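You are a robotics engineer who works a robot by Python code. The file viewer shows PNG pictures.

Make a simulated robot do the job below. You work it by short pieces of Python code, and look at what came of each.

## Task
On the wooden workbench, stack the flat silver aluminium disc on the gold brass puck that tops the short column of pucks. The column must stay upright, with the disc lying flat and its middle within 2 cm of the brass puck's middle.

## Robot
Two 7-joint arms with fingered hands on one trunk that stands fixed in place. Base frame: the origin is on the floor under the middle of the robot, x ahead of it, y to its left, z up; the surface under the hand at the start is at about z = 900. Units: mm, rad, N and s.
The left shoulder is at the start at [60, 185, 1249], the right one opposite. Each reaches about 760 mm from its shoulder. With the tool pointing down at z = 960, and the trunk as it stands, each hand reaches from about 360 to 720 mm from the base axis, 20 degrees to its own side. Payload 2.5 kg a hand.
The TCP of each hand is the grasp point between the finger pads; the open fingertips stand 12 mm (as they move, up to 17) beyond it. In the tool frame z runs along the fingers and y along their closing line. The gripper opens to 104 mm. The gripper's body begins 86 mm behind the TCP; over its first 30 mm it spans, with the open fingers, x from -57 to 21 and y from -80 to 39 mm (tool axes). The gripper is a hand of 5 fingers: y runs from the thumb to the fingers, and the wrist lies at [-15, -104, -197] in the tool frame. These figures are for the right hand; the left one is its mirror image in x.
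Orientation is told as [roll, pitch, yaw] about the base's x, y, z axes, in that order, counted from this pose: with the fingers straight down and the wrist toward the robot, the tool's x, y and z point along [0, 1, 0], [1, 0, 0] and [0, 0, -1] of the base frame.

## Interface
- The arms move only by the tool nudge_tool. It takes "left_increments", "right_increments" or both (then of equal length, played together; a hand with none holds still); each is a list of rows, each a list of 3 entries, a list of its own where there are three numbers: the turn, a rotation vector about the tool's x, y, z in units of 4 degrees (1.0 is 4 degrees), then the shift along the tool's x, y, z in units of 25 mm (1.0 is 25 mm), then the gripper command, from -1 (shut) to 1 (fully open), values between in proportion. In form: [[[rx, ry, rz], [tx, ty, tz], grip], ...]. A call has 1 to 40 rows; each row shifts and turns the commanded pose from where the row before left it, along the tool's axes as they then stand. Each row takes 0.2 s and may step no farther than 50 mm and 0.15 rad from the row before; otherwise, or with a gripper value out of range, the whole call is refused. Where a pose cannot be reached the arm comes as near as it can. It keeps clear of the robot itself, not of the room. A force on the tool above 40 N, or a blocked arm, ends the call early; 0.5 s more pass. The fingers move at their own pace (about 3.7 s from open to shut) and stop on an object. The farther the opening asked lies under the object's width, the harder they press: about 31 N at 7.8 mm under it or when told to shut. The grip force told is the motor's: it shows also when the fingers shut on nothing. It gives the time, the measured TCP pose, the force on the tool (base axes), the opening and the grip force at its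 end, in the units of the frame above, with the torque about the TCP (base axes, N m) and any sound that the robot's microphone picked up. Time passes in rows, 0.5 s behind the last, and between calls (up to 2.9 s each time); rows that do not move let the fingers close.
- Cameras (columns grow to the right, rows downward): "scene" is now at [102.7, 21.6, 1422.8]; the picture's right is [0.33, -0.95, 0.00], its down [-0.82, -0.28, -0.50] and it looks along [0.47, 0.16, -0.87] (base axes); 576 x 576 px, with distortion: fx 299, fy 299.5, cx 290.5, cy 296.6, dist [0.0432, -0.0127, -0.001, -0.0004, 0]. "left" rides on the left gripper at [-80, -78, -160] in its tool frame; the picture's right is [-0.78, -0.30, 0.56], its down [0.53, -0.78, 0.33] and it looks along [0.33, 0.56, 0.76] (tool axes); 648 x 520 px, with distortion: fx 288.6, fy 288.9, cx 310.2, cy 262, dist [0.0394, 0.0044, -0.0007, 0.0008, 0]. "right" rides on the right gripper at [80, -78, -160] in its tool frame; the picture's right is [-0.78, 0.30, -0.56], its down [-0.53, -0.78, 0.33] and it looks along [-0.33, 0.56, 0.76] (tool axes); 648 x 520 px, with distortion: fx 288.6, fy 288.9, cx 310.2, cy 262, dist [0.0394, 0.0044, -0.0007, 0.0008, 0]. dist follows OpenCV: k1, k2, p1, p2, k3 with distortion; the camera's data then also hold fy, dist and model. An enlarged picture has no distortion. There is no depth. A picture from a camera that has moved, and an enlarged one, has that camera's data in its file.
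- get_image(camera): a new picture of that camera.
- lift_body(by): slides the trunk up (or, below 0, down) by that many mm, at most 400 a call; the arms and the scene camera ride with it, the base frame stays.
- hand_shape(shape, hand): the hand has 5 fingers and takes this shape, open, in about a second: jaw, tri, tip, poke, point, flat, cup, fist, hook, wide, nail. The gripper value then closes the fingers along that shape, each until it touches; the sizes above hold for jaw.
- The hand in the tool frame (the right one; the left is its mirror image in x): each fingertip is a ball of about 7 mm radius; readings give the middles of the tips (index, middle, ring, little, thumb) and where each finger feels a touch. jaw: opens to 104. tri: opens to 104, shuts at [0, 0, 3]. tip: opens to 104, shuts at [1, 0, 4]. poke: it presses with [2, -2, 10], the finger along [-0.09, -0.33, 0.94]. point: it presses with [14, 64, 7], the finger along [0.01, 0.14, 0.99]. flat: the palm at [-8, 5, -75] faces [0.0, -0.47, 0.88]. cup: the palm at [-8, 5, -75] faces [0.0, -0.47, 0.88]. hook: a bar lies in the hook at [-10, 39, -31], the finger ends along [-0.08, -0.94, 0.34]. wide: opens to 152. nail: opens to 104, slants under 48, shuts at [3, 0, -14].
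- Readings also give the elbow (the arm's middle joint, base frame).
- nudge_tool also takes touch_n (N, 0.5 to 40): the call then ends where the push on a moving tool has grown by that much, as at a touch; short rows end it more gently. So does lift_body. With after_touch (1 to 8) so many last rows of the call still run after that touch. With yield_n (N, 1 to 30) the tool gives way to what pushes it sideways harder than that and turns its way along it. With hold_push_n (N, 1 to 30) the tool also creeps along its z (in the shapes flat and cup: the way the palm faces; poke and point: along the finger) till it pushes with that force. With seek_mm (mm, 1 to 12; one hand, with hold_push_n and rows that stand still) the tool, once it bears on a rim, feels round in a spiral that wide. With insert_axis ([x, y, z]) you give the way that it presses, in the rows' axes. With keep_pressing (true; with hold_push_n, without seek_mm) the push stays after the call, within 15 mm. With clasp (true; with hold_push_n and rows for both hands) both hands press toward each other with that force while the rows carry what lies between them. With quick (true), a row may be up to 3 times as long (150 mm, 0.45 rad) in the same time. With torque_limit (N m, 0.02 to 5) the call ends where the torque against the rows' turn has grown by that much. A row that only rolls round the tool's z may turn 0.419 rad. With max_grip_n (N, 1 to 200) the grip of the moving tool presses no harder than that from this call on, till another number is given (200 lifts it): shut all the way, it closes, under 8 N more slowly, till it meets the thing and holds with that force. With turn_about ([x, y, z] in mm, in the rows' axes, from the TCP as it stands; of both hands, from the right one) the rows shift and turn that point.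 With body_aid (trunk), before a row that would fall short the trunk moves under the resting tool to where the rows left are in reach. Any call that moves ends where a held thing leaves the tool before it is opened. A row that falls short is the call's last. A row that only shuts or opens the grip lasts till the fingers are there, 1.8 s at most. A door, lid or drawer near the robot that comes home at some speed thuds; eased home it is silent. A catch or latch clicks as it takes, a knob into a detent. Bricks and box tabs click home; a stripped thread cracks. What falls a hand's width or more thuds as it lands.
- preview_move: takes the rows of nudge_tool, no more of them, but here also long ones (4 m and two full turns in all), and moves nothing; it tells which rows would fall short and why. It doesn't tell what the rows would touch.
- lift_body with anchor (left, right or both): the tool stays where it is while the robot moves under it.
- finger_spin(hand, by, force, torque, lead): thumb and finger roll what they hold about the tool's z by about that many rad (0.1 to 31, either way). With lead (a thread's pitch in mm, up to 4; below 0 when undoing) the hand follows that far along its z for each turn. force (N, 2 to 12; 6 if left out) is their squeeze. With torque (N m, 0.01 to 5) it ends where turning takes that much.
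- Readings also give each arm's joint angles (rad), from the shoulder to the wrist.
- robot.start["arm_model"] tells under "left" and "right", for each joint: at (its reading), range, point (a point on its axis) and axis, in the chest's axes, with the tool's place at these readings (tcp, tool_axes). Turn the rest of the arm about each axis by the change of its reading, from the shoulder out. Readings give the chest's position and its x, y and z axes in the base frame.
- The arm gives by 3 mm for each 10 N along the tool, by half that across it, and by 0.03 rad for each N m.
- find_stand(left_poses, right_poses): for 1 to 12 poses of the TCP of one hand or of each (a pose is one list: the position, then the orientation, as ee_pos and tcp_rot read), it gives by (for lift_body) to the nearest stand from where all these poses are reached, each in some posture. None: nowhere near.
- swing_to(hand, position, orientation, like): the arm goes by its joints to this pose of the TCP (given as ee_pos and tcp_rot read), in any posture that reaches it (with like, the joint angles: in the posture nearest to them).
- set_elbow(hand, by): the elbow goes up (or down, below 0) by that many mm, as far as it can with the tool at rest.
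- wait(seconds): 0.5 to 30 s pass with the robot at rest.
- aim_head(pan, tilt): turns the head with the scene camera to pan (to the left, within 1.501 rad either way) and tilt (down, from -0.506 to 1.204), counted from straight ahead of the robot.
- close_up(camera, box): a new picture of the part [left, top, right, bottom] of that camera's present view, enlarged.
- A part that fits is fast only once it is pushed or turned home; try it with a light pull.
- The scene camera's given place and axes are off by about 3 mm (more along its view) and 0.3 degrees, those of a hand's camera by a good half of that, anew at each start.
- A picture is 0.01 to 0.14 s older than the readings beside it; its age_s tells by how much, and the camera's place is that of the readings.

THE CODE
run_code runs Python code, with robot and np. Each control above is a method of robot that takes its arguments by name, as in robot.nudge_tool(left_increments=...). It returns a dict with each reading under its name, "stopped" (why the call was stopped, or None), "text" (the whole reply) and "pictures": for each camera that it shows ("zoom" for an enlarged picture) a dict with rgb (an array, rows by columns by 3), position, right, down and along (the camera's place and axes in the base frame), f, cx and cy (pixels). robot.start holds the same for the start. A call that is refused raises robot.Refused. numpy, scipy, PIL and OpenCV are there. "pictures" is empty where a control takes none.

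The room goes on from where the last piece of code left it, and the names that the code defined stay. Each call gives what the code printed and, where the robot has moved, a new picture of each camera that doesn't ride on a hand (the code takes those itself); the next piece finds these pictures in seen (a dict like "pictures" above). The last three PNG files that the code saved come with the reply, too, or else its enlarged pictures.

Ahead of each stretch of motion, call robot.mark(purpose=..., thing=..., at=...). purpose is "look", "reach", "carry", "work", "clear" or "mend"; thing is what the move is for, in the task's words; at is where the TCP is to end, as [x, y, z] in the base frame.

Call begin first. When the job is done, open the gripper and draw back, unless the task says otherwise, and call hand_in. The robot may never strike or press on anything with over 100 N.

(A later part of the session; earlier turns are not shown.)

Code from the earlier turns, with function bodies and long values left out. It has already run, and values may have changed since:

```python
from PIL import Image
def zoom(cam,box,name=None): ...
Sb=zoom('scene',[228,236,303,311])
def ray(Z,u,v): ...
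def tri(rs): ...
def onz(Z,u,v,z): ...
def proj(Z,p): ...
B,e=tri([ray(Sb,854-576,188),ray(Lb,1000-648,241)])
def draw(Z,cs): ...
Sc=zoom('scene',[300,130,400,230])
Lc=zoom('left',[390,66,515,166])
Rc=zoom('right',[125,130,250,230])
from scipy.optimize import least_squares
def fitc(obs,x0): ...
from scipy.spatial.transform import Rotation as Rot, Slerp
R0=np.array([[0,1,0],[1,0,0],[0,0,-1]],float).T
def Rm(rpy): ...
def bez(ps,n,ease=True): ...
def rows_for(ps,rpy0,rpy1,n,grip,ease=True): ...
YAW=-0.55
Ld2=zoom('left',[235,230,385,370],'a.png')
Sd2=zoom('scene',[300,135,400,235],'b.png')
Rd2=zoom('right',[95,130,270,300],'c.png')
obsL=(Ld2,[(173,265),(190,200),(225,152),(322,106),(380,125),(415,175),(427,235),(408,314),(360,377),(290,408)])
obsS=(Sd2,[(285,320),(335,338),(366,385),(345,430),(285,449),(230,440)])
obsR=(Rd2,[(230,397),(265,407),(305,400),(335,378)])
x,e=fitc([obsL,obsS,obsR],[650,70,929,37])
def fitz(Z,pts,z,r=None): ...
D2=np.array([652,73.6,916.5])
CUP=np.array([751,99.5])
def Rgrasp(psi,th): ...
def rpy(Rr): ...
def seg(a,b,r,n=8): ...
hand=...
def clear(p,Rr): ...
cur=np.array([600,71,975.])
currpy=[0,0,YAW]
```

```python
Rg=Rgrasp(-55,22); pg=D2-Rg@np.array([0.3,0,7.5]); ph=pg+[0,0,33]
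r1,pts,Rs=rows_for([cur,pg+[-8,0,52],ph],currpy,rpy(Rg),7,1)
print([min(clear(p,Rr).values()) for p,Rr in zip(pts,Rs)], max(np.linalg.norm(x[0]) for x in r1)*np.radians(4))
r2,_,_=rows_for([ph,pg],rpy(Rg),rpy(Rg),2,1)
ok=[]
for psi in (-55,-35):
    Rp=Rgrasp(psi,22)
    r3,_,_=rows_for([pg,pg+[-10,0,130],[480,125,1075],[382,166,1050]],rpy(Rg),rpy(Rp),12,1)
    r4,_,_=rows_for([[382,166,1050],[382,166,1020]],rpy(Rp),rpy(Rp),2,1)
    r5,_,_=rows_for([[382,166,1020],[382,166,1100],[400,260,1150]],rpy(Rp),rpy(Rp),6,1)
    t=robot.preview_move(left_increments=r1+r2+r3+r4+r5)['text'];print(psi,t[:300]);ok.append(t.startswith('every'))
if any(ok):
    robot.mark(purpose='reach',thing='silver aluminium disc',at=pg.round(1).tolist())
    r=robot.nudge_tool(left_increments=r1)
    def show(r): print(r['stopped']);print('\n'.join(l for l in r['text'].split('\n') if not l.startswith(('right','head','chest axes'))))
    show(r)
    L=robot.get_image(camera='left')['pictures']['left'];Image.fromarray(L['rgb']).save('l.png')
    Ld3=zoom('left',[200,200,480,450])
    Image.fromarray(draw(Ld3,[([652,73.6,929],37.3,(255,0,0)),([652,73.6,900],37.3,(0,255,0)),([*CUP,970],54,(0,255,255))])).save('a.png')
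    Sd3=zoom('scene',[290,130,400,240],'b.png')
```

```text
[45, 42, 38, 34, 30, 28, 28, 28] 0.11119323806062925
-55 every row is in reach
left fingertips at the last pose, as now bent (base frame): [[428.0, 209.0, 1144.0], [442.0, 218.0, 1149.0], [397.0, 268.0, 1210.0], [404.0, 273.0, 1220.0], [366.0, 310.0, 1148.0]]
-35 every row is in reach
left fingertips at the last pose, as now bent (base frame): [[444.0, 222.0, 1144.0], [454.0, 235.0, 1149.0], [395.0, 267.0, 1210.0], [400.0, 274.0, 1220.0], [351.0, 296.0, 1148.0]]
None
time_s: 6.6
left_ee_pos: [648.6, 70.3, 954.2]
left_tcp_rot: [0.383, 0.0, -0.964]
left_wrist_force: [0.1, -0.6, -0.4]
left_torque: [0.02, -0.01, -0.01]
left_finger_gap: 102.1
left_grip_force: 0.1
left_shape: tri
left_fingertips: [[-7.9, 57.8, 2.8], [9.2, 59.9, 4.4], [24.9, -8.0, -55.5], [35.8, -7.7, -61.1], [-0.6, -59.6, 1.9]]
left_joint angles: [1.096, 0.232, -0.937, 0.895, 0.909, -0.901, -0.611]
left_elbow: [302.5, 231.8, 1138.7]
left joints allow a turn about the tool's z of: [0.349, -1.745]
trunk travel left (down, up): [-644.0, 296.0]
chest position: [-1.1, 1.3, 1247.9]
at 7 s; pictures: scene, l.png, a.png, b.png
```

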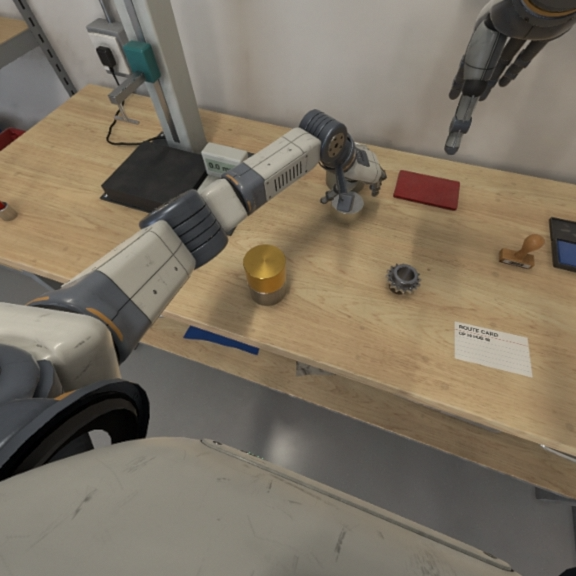

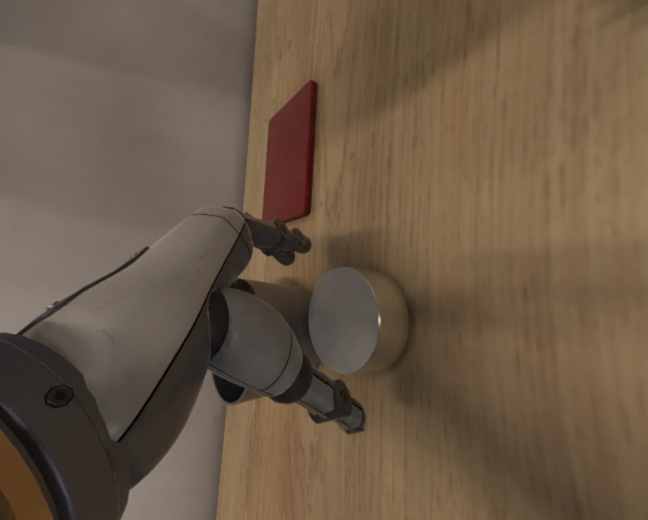

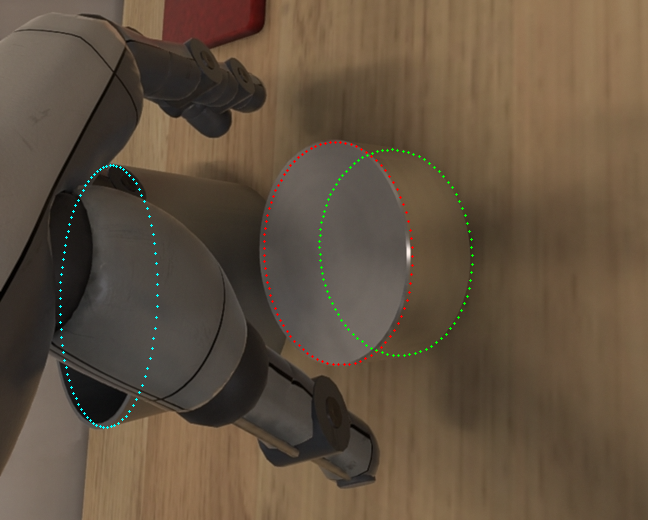

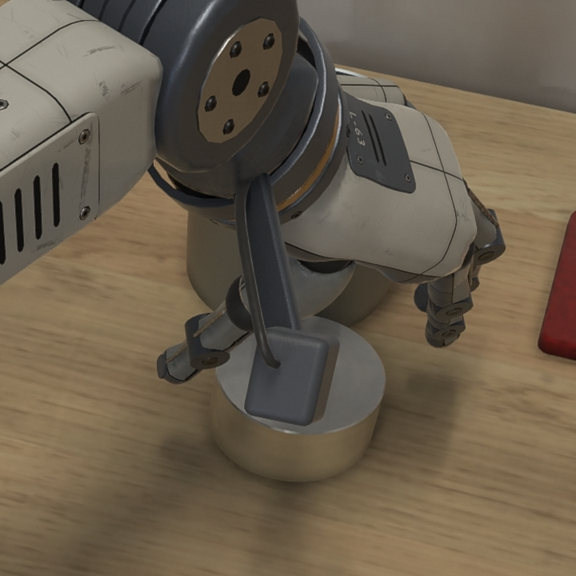

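```python
robot.mark(purpose='reach',thing='silver aluminium disc',at=pg.round(1).tolist())
rows,_,_=rows_for([r['left_ee_pos'],pg+[0.5,0.3,0]],r['left_tcp_rot'],r['left_tcp_rot'],3,1)
r=robot.nudge_tool(left_increments=rows,touch_n=4);show(r)
Ld3=zoom('left',[200,200,480,450])
Image.fromarray(draw(Ld3,[([652,73.6,929],37.3,(255,0,0)),([652,73.6,900],37.3,(0,255,0)),([*CUP,970],54,(0,255,255))])).save('a.png')
```

```text
None
time_s: 8.2
left_ee_pos: [650.9, 73.1, 925.0]
left_tcp_rot: [0.382, -0.003, -0.963]
left_wrist_force: [-0.4, 0.5, -0.2]
left_torque: [-0.02, -0.01, 0.0]
left_finger_gap: 102.1
left_grip_force: 0.1
left_shape: tri
left_fingertips: [[-7.9, 57.8, 2.8], [9.2, 59.9, 4.4], [24.9, -8.0, -55.5], [35.8, -7.7, -61.1], [-0.6, -59.6, 1.9]]
left_joint angles: [1.063, 0.201, -0.934, 0.805, 0.92, -0.824, -0.67]
left_elbow: [300.0, 223.7, 1128.5]
left joints allow a turn about the tool's z of: [0.175, -1.745]
trunk travel left (down, up): [-644.0, 296.0]
chest position: [-1.1, 1.3, 1247.9]
at 8 s; pictures: scene, a.png
```

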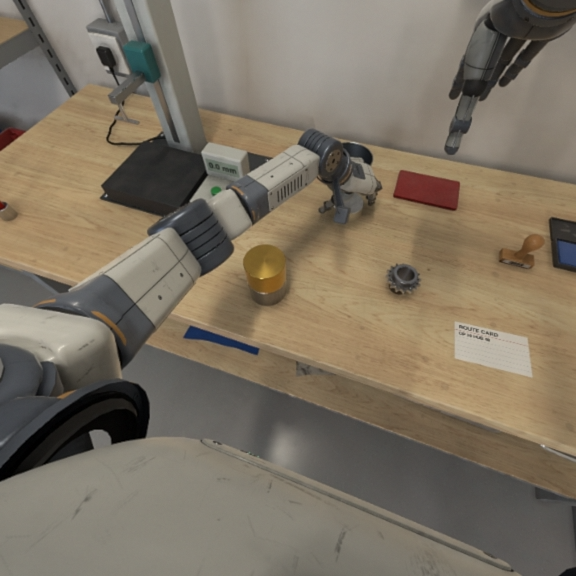

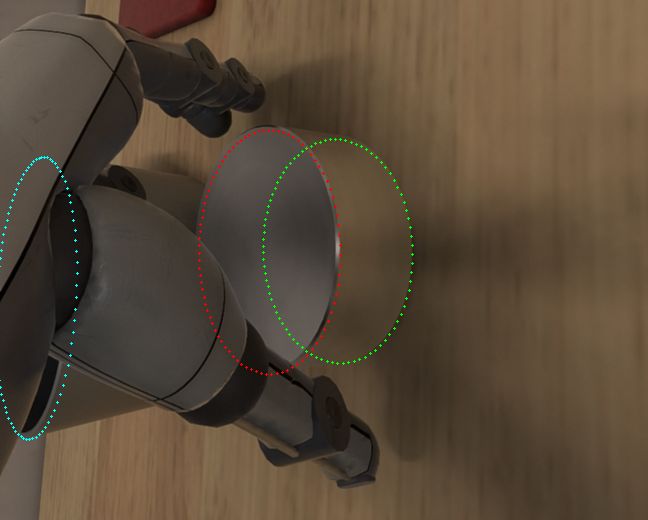

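```python
Rc_=Rm(r['left_tcp_rot'])
d=Rc_.T@np.array([-0.8,-1.2,-2.2])/25
r=robot.nudge_tool(left_increments=[[[0,0,0],d.tolist(),0.8],[[0,0,0],[0,0,0],-1],[[0,0,0],[0,0,0],-1]],max_grip_n=24);show(r)
Ld3=zoom('left',[200,200,480,450])
Image.fromarray(draw(Ld3,[([652,73.6,929],37.3,(255,0,0)),([652,73.6,900],37.3,(0,255,0)),([*CUP,970],54,(0,255,255))])).save('a.png')
Sb2=zoom('scene',[228,236,303,311],'b.png')
```

```text
None
time_s: 10.5
left_ee_pos: [649.7, 72.9, 923.5]
left_tcp_rot: [0.384, 0.001, -0.962]
left_wrist_force: [0.0, -0.3, -0.7]
left_mean force: [-0.37, 0.37, 0.02]
left_torque: [0.05, 0.05, 0.01]
left_finger_gap: 66.8
left_grip_force: 24.0
left_shape: tri
left_fingertips: [[-8.6, 41.4, 4.1], [9.2, 43.1, 4.6], [24.2, -6.9, -60.8], [36.0, -8.0, -67.5], [-0.1, -41.1, 2.9]]
left_touch: [[-8.6, 37.1, 4.9], [8.2, 38.5, 4.3], -, -, [-0.2, -35.8, 3.1]]
left_joint angles: [1.063, 0.195, -0.935, 0.794, 0.918, -0.819, -0.67]
left_elbow: [301.0, 222.7, 1128.2]
left joints allow a turn about the tool's z of: [0.175, -1.745]
trunk travel left (down, up): [-644.0, 296.0]
chest position: [-1.1, 1.3, 1247.9]
at 10 s; pictures: scene, a.png, b.png
```

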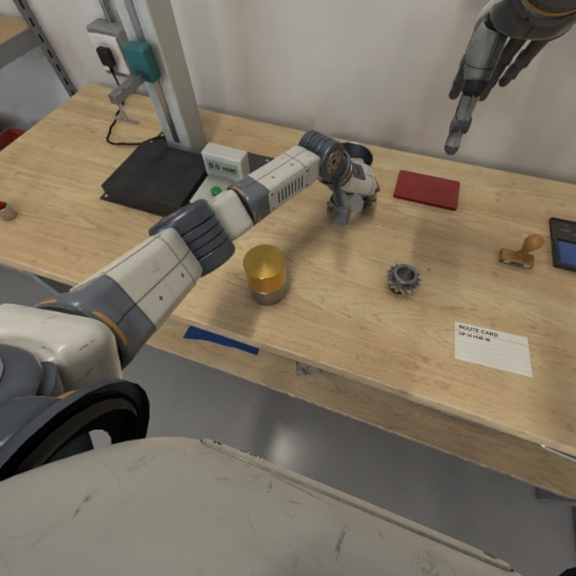

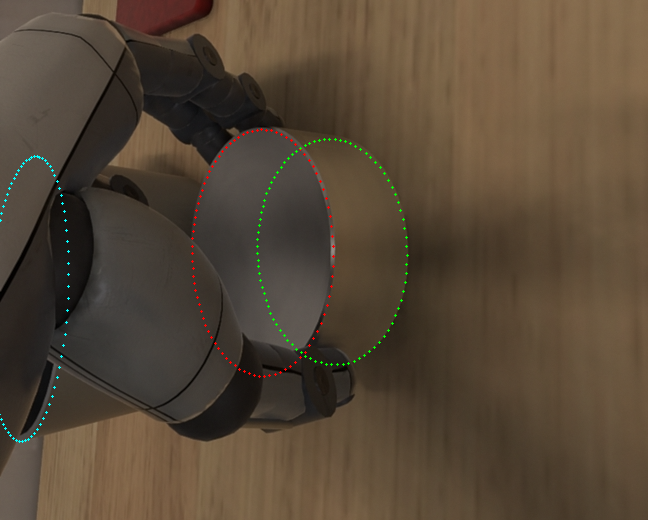

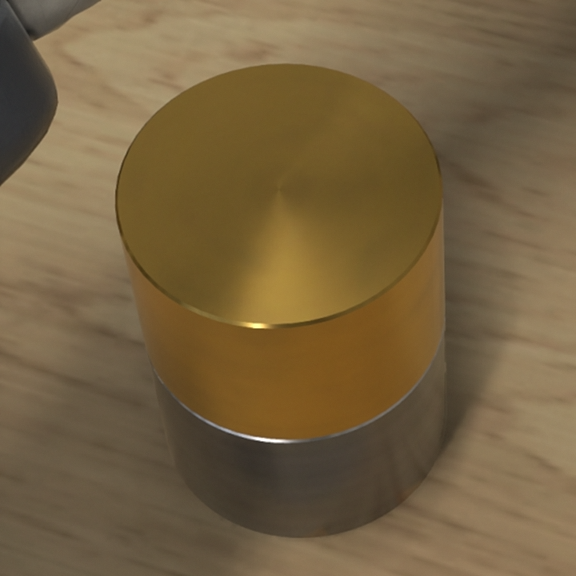

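```python
pG=np.array(r['left_ee_pos']);rG=list(r['left_tcp_rot']);RG=Rm(rG)
offb=RG.T@(np.array([652,73.6,900])-pG); nrm=RG.T@np.array([0,0,1.])
Ld_grasp=Ld3
Bt=np.array([384.5,168.5,999.])
pp=Bt-RG@offb; ph=pp+[0,0,24]
rows,pts,Rs=rows_for([pG,pG+[-15,-3,140],[440,145,1095],ph],rG,rG,16,-1)
print([(round(np.linalg.norm(p[:2]-Bt[:2])),round(p[2]-23.5)) for p in pts])
t=robot.preview_move(left_increments=rows)['text'];print(t)
if t.startswith('every'):
    robot.mark(purpose='carry',thing='silver aluminium disc',at=pp.round(1).tolist())
    r=robot.nudge_tool(left_increments=rows);show(r)
    p=np.array(r['left_ee_pos']);Rn=Rm(r['left_tcp_rot']);db=p+Rn@offb
    cs=[(db+[0,0,29],37.3,(255,0,0)),(db,37.3,(0,255,0)),(Bt,37.5,(0,255,255))]
    Ld4=zoom('left',[200,200,480,450]);Image.fromarray(draw(Ld4,cs)).save('a.png')
    Sb4=zoom('scene',[205,195,325,315]);Image.fromarray(draw(Sb4,cs)).save('b.png')
```

```text
[(282, 900), (281, 909), (278, 923), (272, 940), (262, 960), (246, 980), (225, 999), (199, 1015), (171, 1028), (141, 1037), (112, 1042), (83, 1044), (58, 1043), (36, 1040), (18, 1034), (6, 1028), (2, 1023)]
every row is in reach
left fingertips at the last pose, as now bent (base frame): [[401.0, 129.0, 1039.0], [415.0, 138.0, 1045.0], [378.0, 173.0, 1111.0], [385.0, 179.0, 1121.0], [360.0, 201.0, 1043.0]]
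None
time_s: 14.1
left_ee_pos: [380.7, 166.9, 1044.7]
left_tcp_rot: [0.384, -0.001, -0.962]
left_wrist_force: [0.1, 0.7, -3.4]
left_torque: [-0.01, -0.01, -0.04]
left_finger_gap: 62.3
left_grip_force: 24.5
left_shape: tri
left_fingertips: [[-8.6, 41.4, 4.1], [9.8, 42.2, 3.5], [25.6, -5.2, -65.4], [36.7, -6.4, -71.2], [-1.0, -41.1, 3.8]]
left_touch: [[-8.5, 37.5, 4.5], [9.0, 37.5, 3.8], -, -, [-0.9, -35.9, 2.5]]
left_joint angles: [0.66, 1.215, -0.654, 2.459, 1.007, -1.19, 0.03]
left_elbow: [137.8, 433.6, 1174.3]
left joints allow a turn about the tool's z of: [3.84, 0.0]
trunk travel left (down, up): [-644.0, 296.0]
chest position: [-0.9, 1.4, 1247.0]
at 14 s; pictures: scene, a.png, b.png
```

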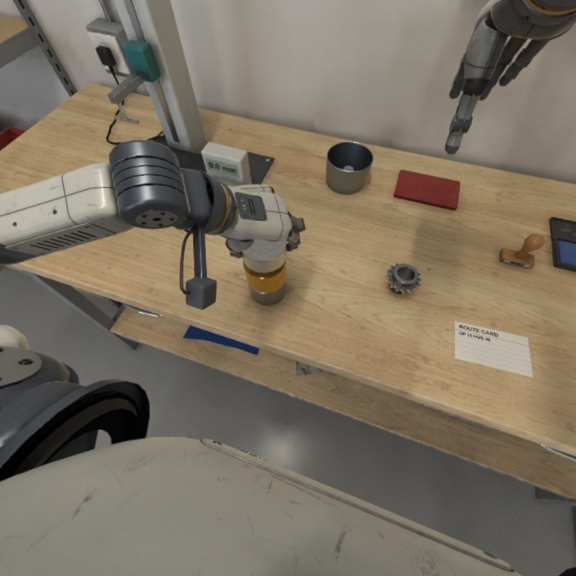

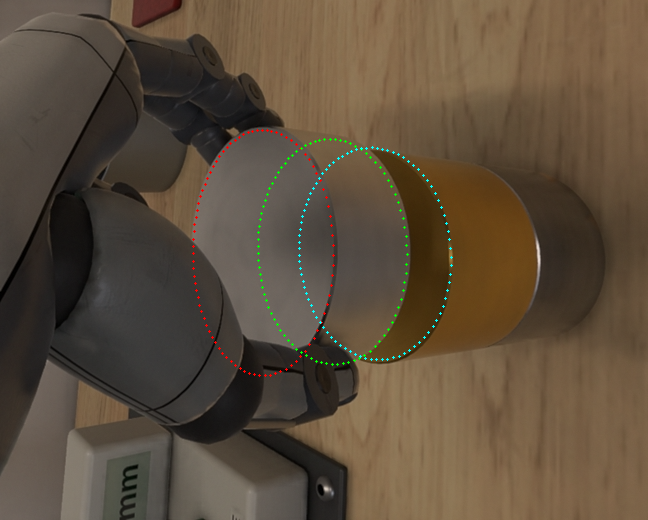

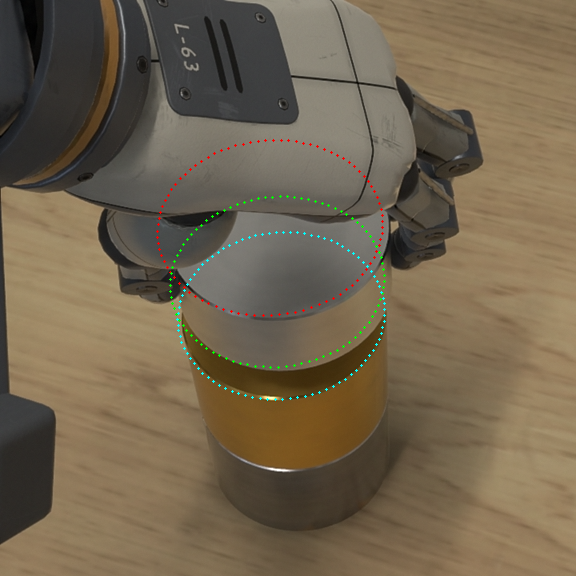

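```python
robot.mark(purpose='carry',thing='silver aluminium disc',at=(pp+[0,1.5,0]).round(1).tolist())
steps=[[0.6,1,-4],[0.6,1,-5],[0.3,0.5,-5],[0,0,-3.5],[0,0,-2],[0,0,-1.5]]+[[0,0,-1]]*7
rows=[[[0,0,0],(Rn.T@np.array(s_)/25).tolist(),-1] for s_ in steps]
r=robot.nudge_tool(left_increments=rows,touch_n=3);show(r)
p=np.array(r['left_ee_pos']);Rn=Rm(r['left_tcp_rot']);db=p+Rn@offb;print(db)
Ld4=zoom('left',[200,200,480,450],'a.png')
Sb4=zoom('scene',[205,195,325,315],'b.png')
```

```text
stopped in row 10 (left hand): the force on the tool changed by as much as was asked; the commanded pose now lies on the row's line, as far along as the tool got
time_s: 16.6
left_ee_pos: [382.9, 170.3, 1022.9]
left_tcp_rot: [0.382, 0.001, -0.962]
left_wrist_force: [-0.2, 0.1, -2.5]
left_torque: [0.02, 0.06, -0.01]
left_finger_gap: 62.3
left_grip_force: 23.9
left_shape: tri
left_fingertips: [[-8.6, 41.4, 4.1], [9.8, 42.2, 3.5], [25.6, -5.2, -65.4], [36.7, -6.4, -71.2], [-1.0, -41.1, 3.8]]
left_touch: [[-8.4, 38.5, 4.8], [9.3, 38.4, 3.9], -, -, [-0.5, -35.9, 2.6]]
left_joint angles: [0.592, 1.227, -0.684, 2.436, 0.939, -1.121, 0.017]
left_elbow: [132.0, 436.4, 1169.5]
left joints allow a turn about the tool's z of: [3.84, -0.175]
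trunk travel left (down, up): [-643.0, 297.0]
chest position: [-1.0, 1.3, 1247.0]
stopped in row 10 (left hand): the force on the tool changed by as much as was asked; the commanded pose now lies on the row's line, as far along as the tool got
[385.16143908 170.9731236  999.39547282]
at 17 s; pictures: scene, a.png, b.png
```

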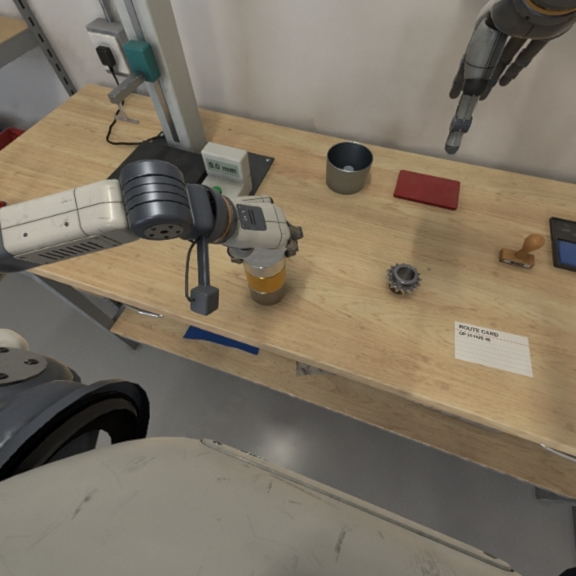

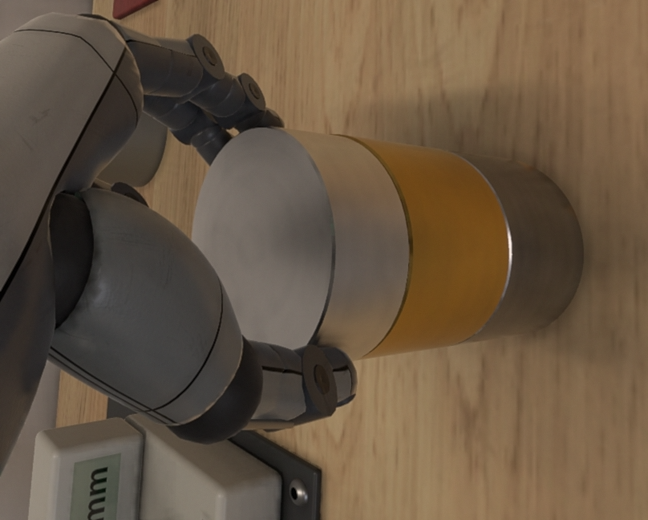

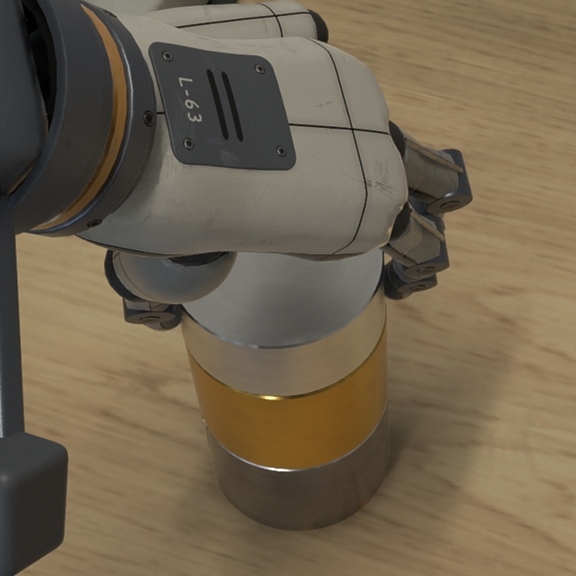

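```python
end=np.array([425,215,1140.])
rows,pts,_=rows_for([p,p+[0,0,55],p+[4,2,100],end],r['left_tcp_rot'],r['left_tcp_rot'],8,1)
print(np.round(pts))
t=robot.preview_move(left_increments=rows)['text'];print(t)
if t.startswith('every'):
    robot.mark(purpose='clear',thing='silver aluminium disc',at=end.tolist())
    r=robot.nudge_tool(left_increments=[[[0,0,0],[0,0,0],1]]);show(r)
    if r['left_finger_gap']>95:
        r=robot.nudge_tool(left_increments=rows);show(r)
    L=robot.get_image(camera='left')['pictures']['left'];Image.fromarray(L['rgb']).save('l.png')
    Sb5=zoom('scene',[215,210,315,310],'b.png')
```

```text
[[ 383.  170. 1023.]
 [ 383.  170. 1032.]
 [ 383.  171. 1049.]
 [ 385.  172. 1070.]
 [ 389.  176. 1094.]
 [ 398.  185. 1116.]
 [ 409.  198. 1130.]
 [ 419.  208. 1137.]
 [ 425.  215. 1140.]]
every row is in reach
left fingertips at the last pose, as now bent (base frame): [[444.0, 176.0, 1134.0], [458.0, 186.0, 1140.0], [422.0, 218.0, 1210.0], [429.0, 224.0, 1221.0], [402.0, 248.0, 1138.0]]
None
time_s: 18.1
left_ee_pos: [383.0, 170.3, 1022.9]
left_tcp_rot: [0.384, -0.001, -0.962]
left_wrist_force: [0.0, 0.2, 0.5]
left_mean force: [-0.22, 0.01, -0.52]
left_torque: [0.0, -0.04, -0.02]
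left_finger_gap: 98.2
left_grip_force: 0.1
left_shape: tri
left_fingertips: [[-7.1, 57.1, 3.4], [8.8, 58.5, 3.9], [24.6, -7.0, -56.5], [37.3, -7.4, -63.2], [-0.2, -59.0, 1.9]]
left_joint angles: [0.59, 1.229, -0.682, 2.436, 0.935, -1.117, 0.019]
left_elbow: [130.8, 436.7, 1171.1]
left joints allow a turn about the tool's z of: [3.84, -0.175]
trunk travel left (down, up): [-643.0, 297.0]
chest position: [-1.1, 1.3, 1247.1]
None
time_s: 20.2
left_ee_pos: [425.2, 214.6, 1141.0]
left_tcp_rot: [0.38, 0.0, -0.964]
left_wrist_force: [-0.3, 0.5, 0.2]
left_torque: [-0.01, -0.01, -0.03]
left_finger_gap: 97.7
left_grip_force: 0.1
left_shape: tri
left_fingertips: [[-7.1, 57.1, 3.4], [8.8, 58.5, 3.9], [24.6, -7.0, -56.5], [36.1, -7.9, -62.4], [-0.2, -60.1, 1.9]]
left_joint angles: [0.96, 1.182, -0.513, 2.178, 1.396, -1.398, -0.239]
left_elbow: [159.3, 432.3, 1197.8]
left joints allow a turn about the tool's z of: [3.142, -1.222]
trunk travel left (down, up): [-643.0, 297.0]
chest position: [-1.1, 1.3, 1247.1]
at 21 s; pictures: scene, l.png, b.png
```

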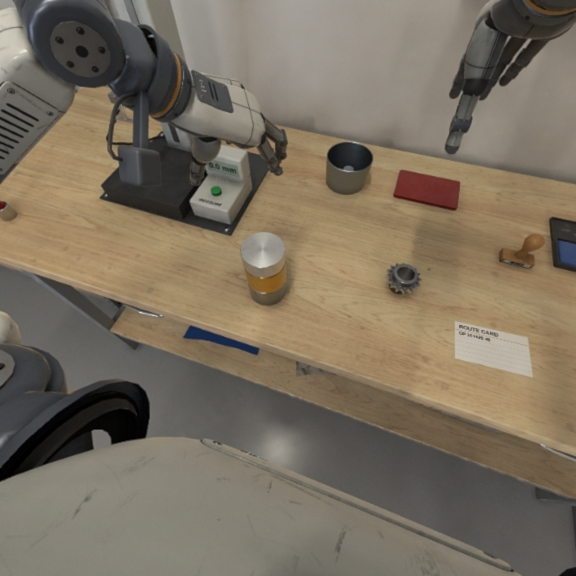

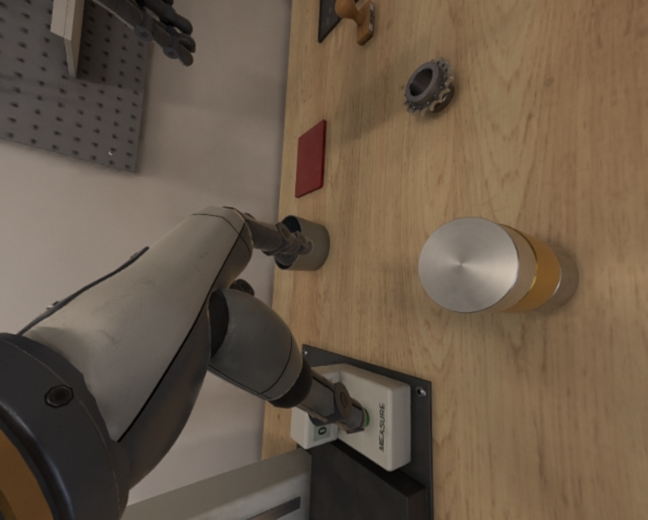

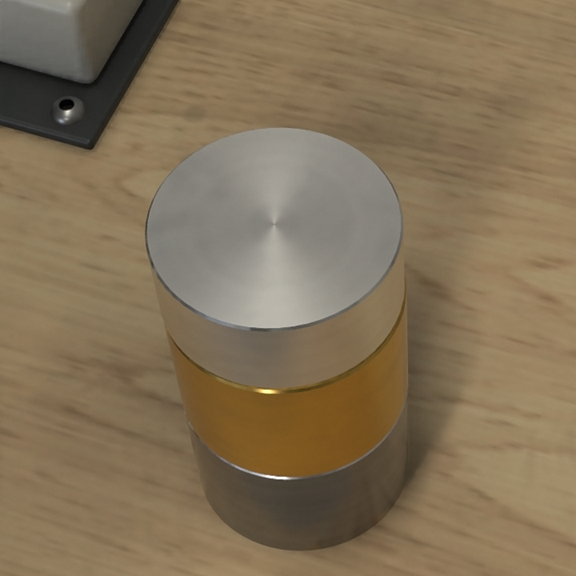

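```python
Df,e=tri([ray(Sb5,274,224),ray(L,463,264)]);print(Df,e,'offset',np.linalg.norm((Df-B)[:2]))
print('scene only',np.linalg.norm((onz(Sb5,274,224,1028.5)-onz(Sb,278,188,999))[:2]))
```

```text
[ 386.81192255  169.53875899 1025.75629716] [np.float64(0.9705656395978605), np.float64(0.9705656395978113)] offset 3.3857931453074475
scene only 1.487064951600712
at 21 s; pictures: none, as the robot has not moved
```

Request:
hand_in()

```text
Handed in.
```

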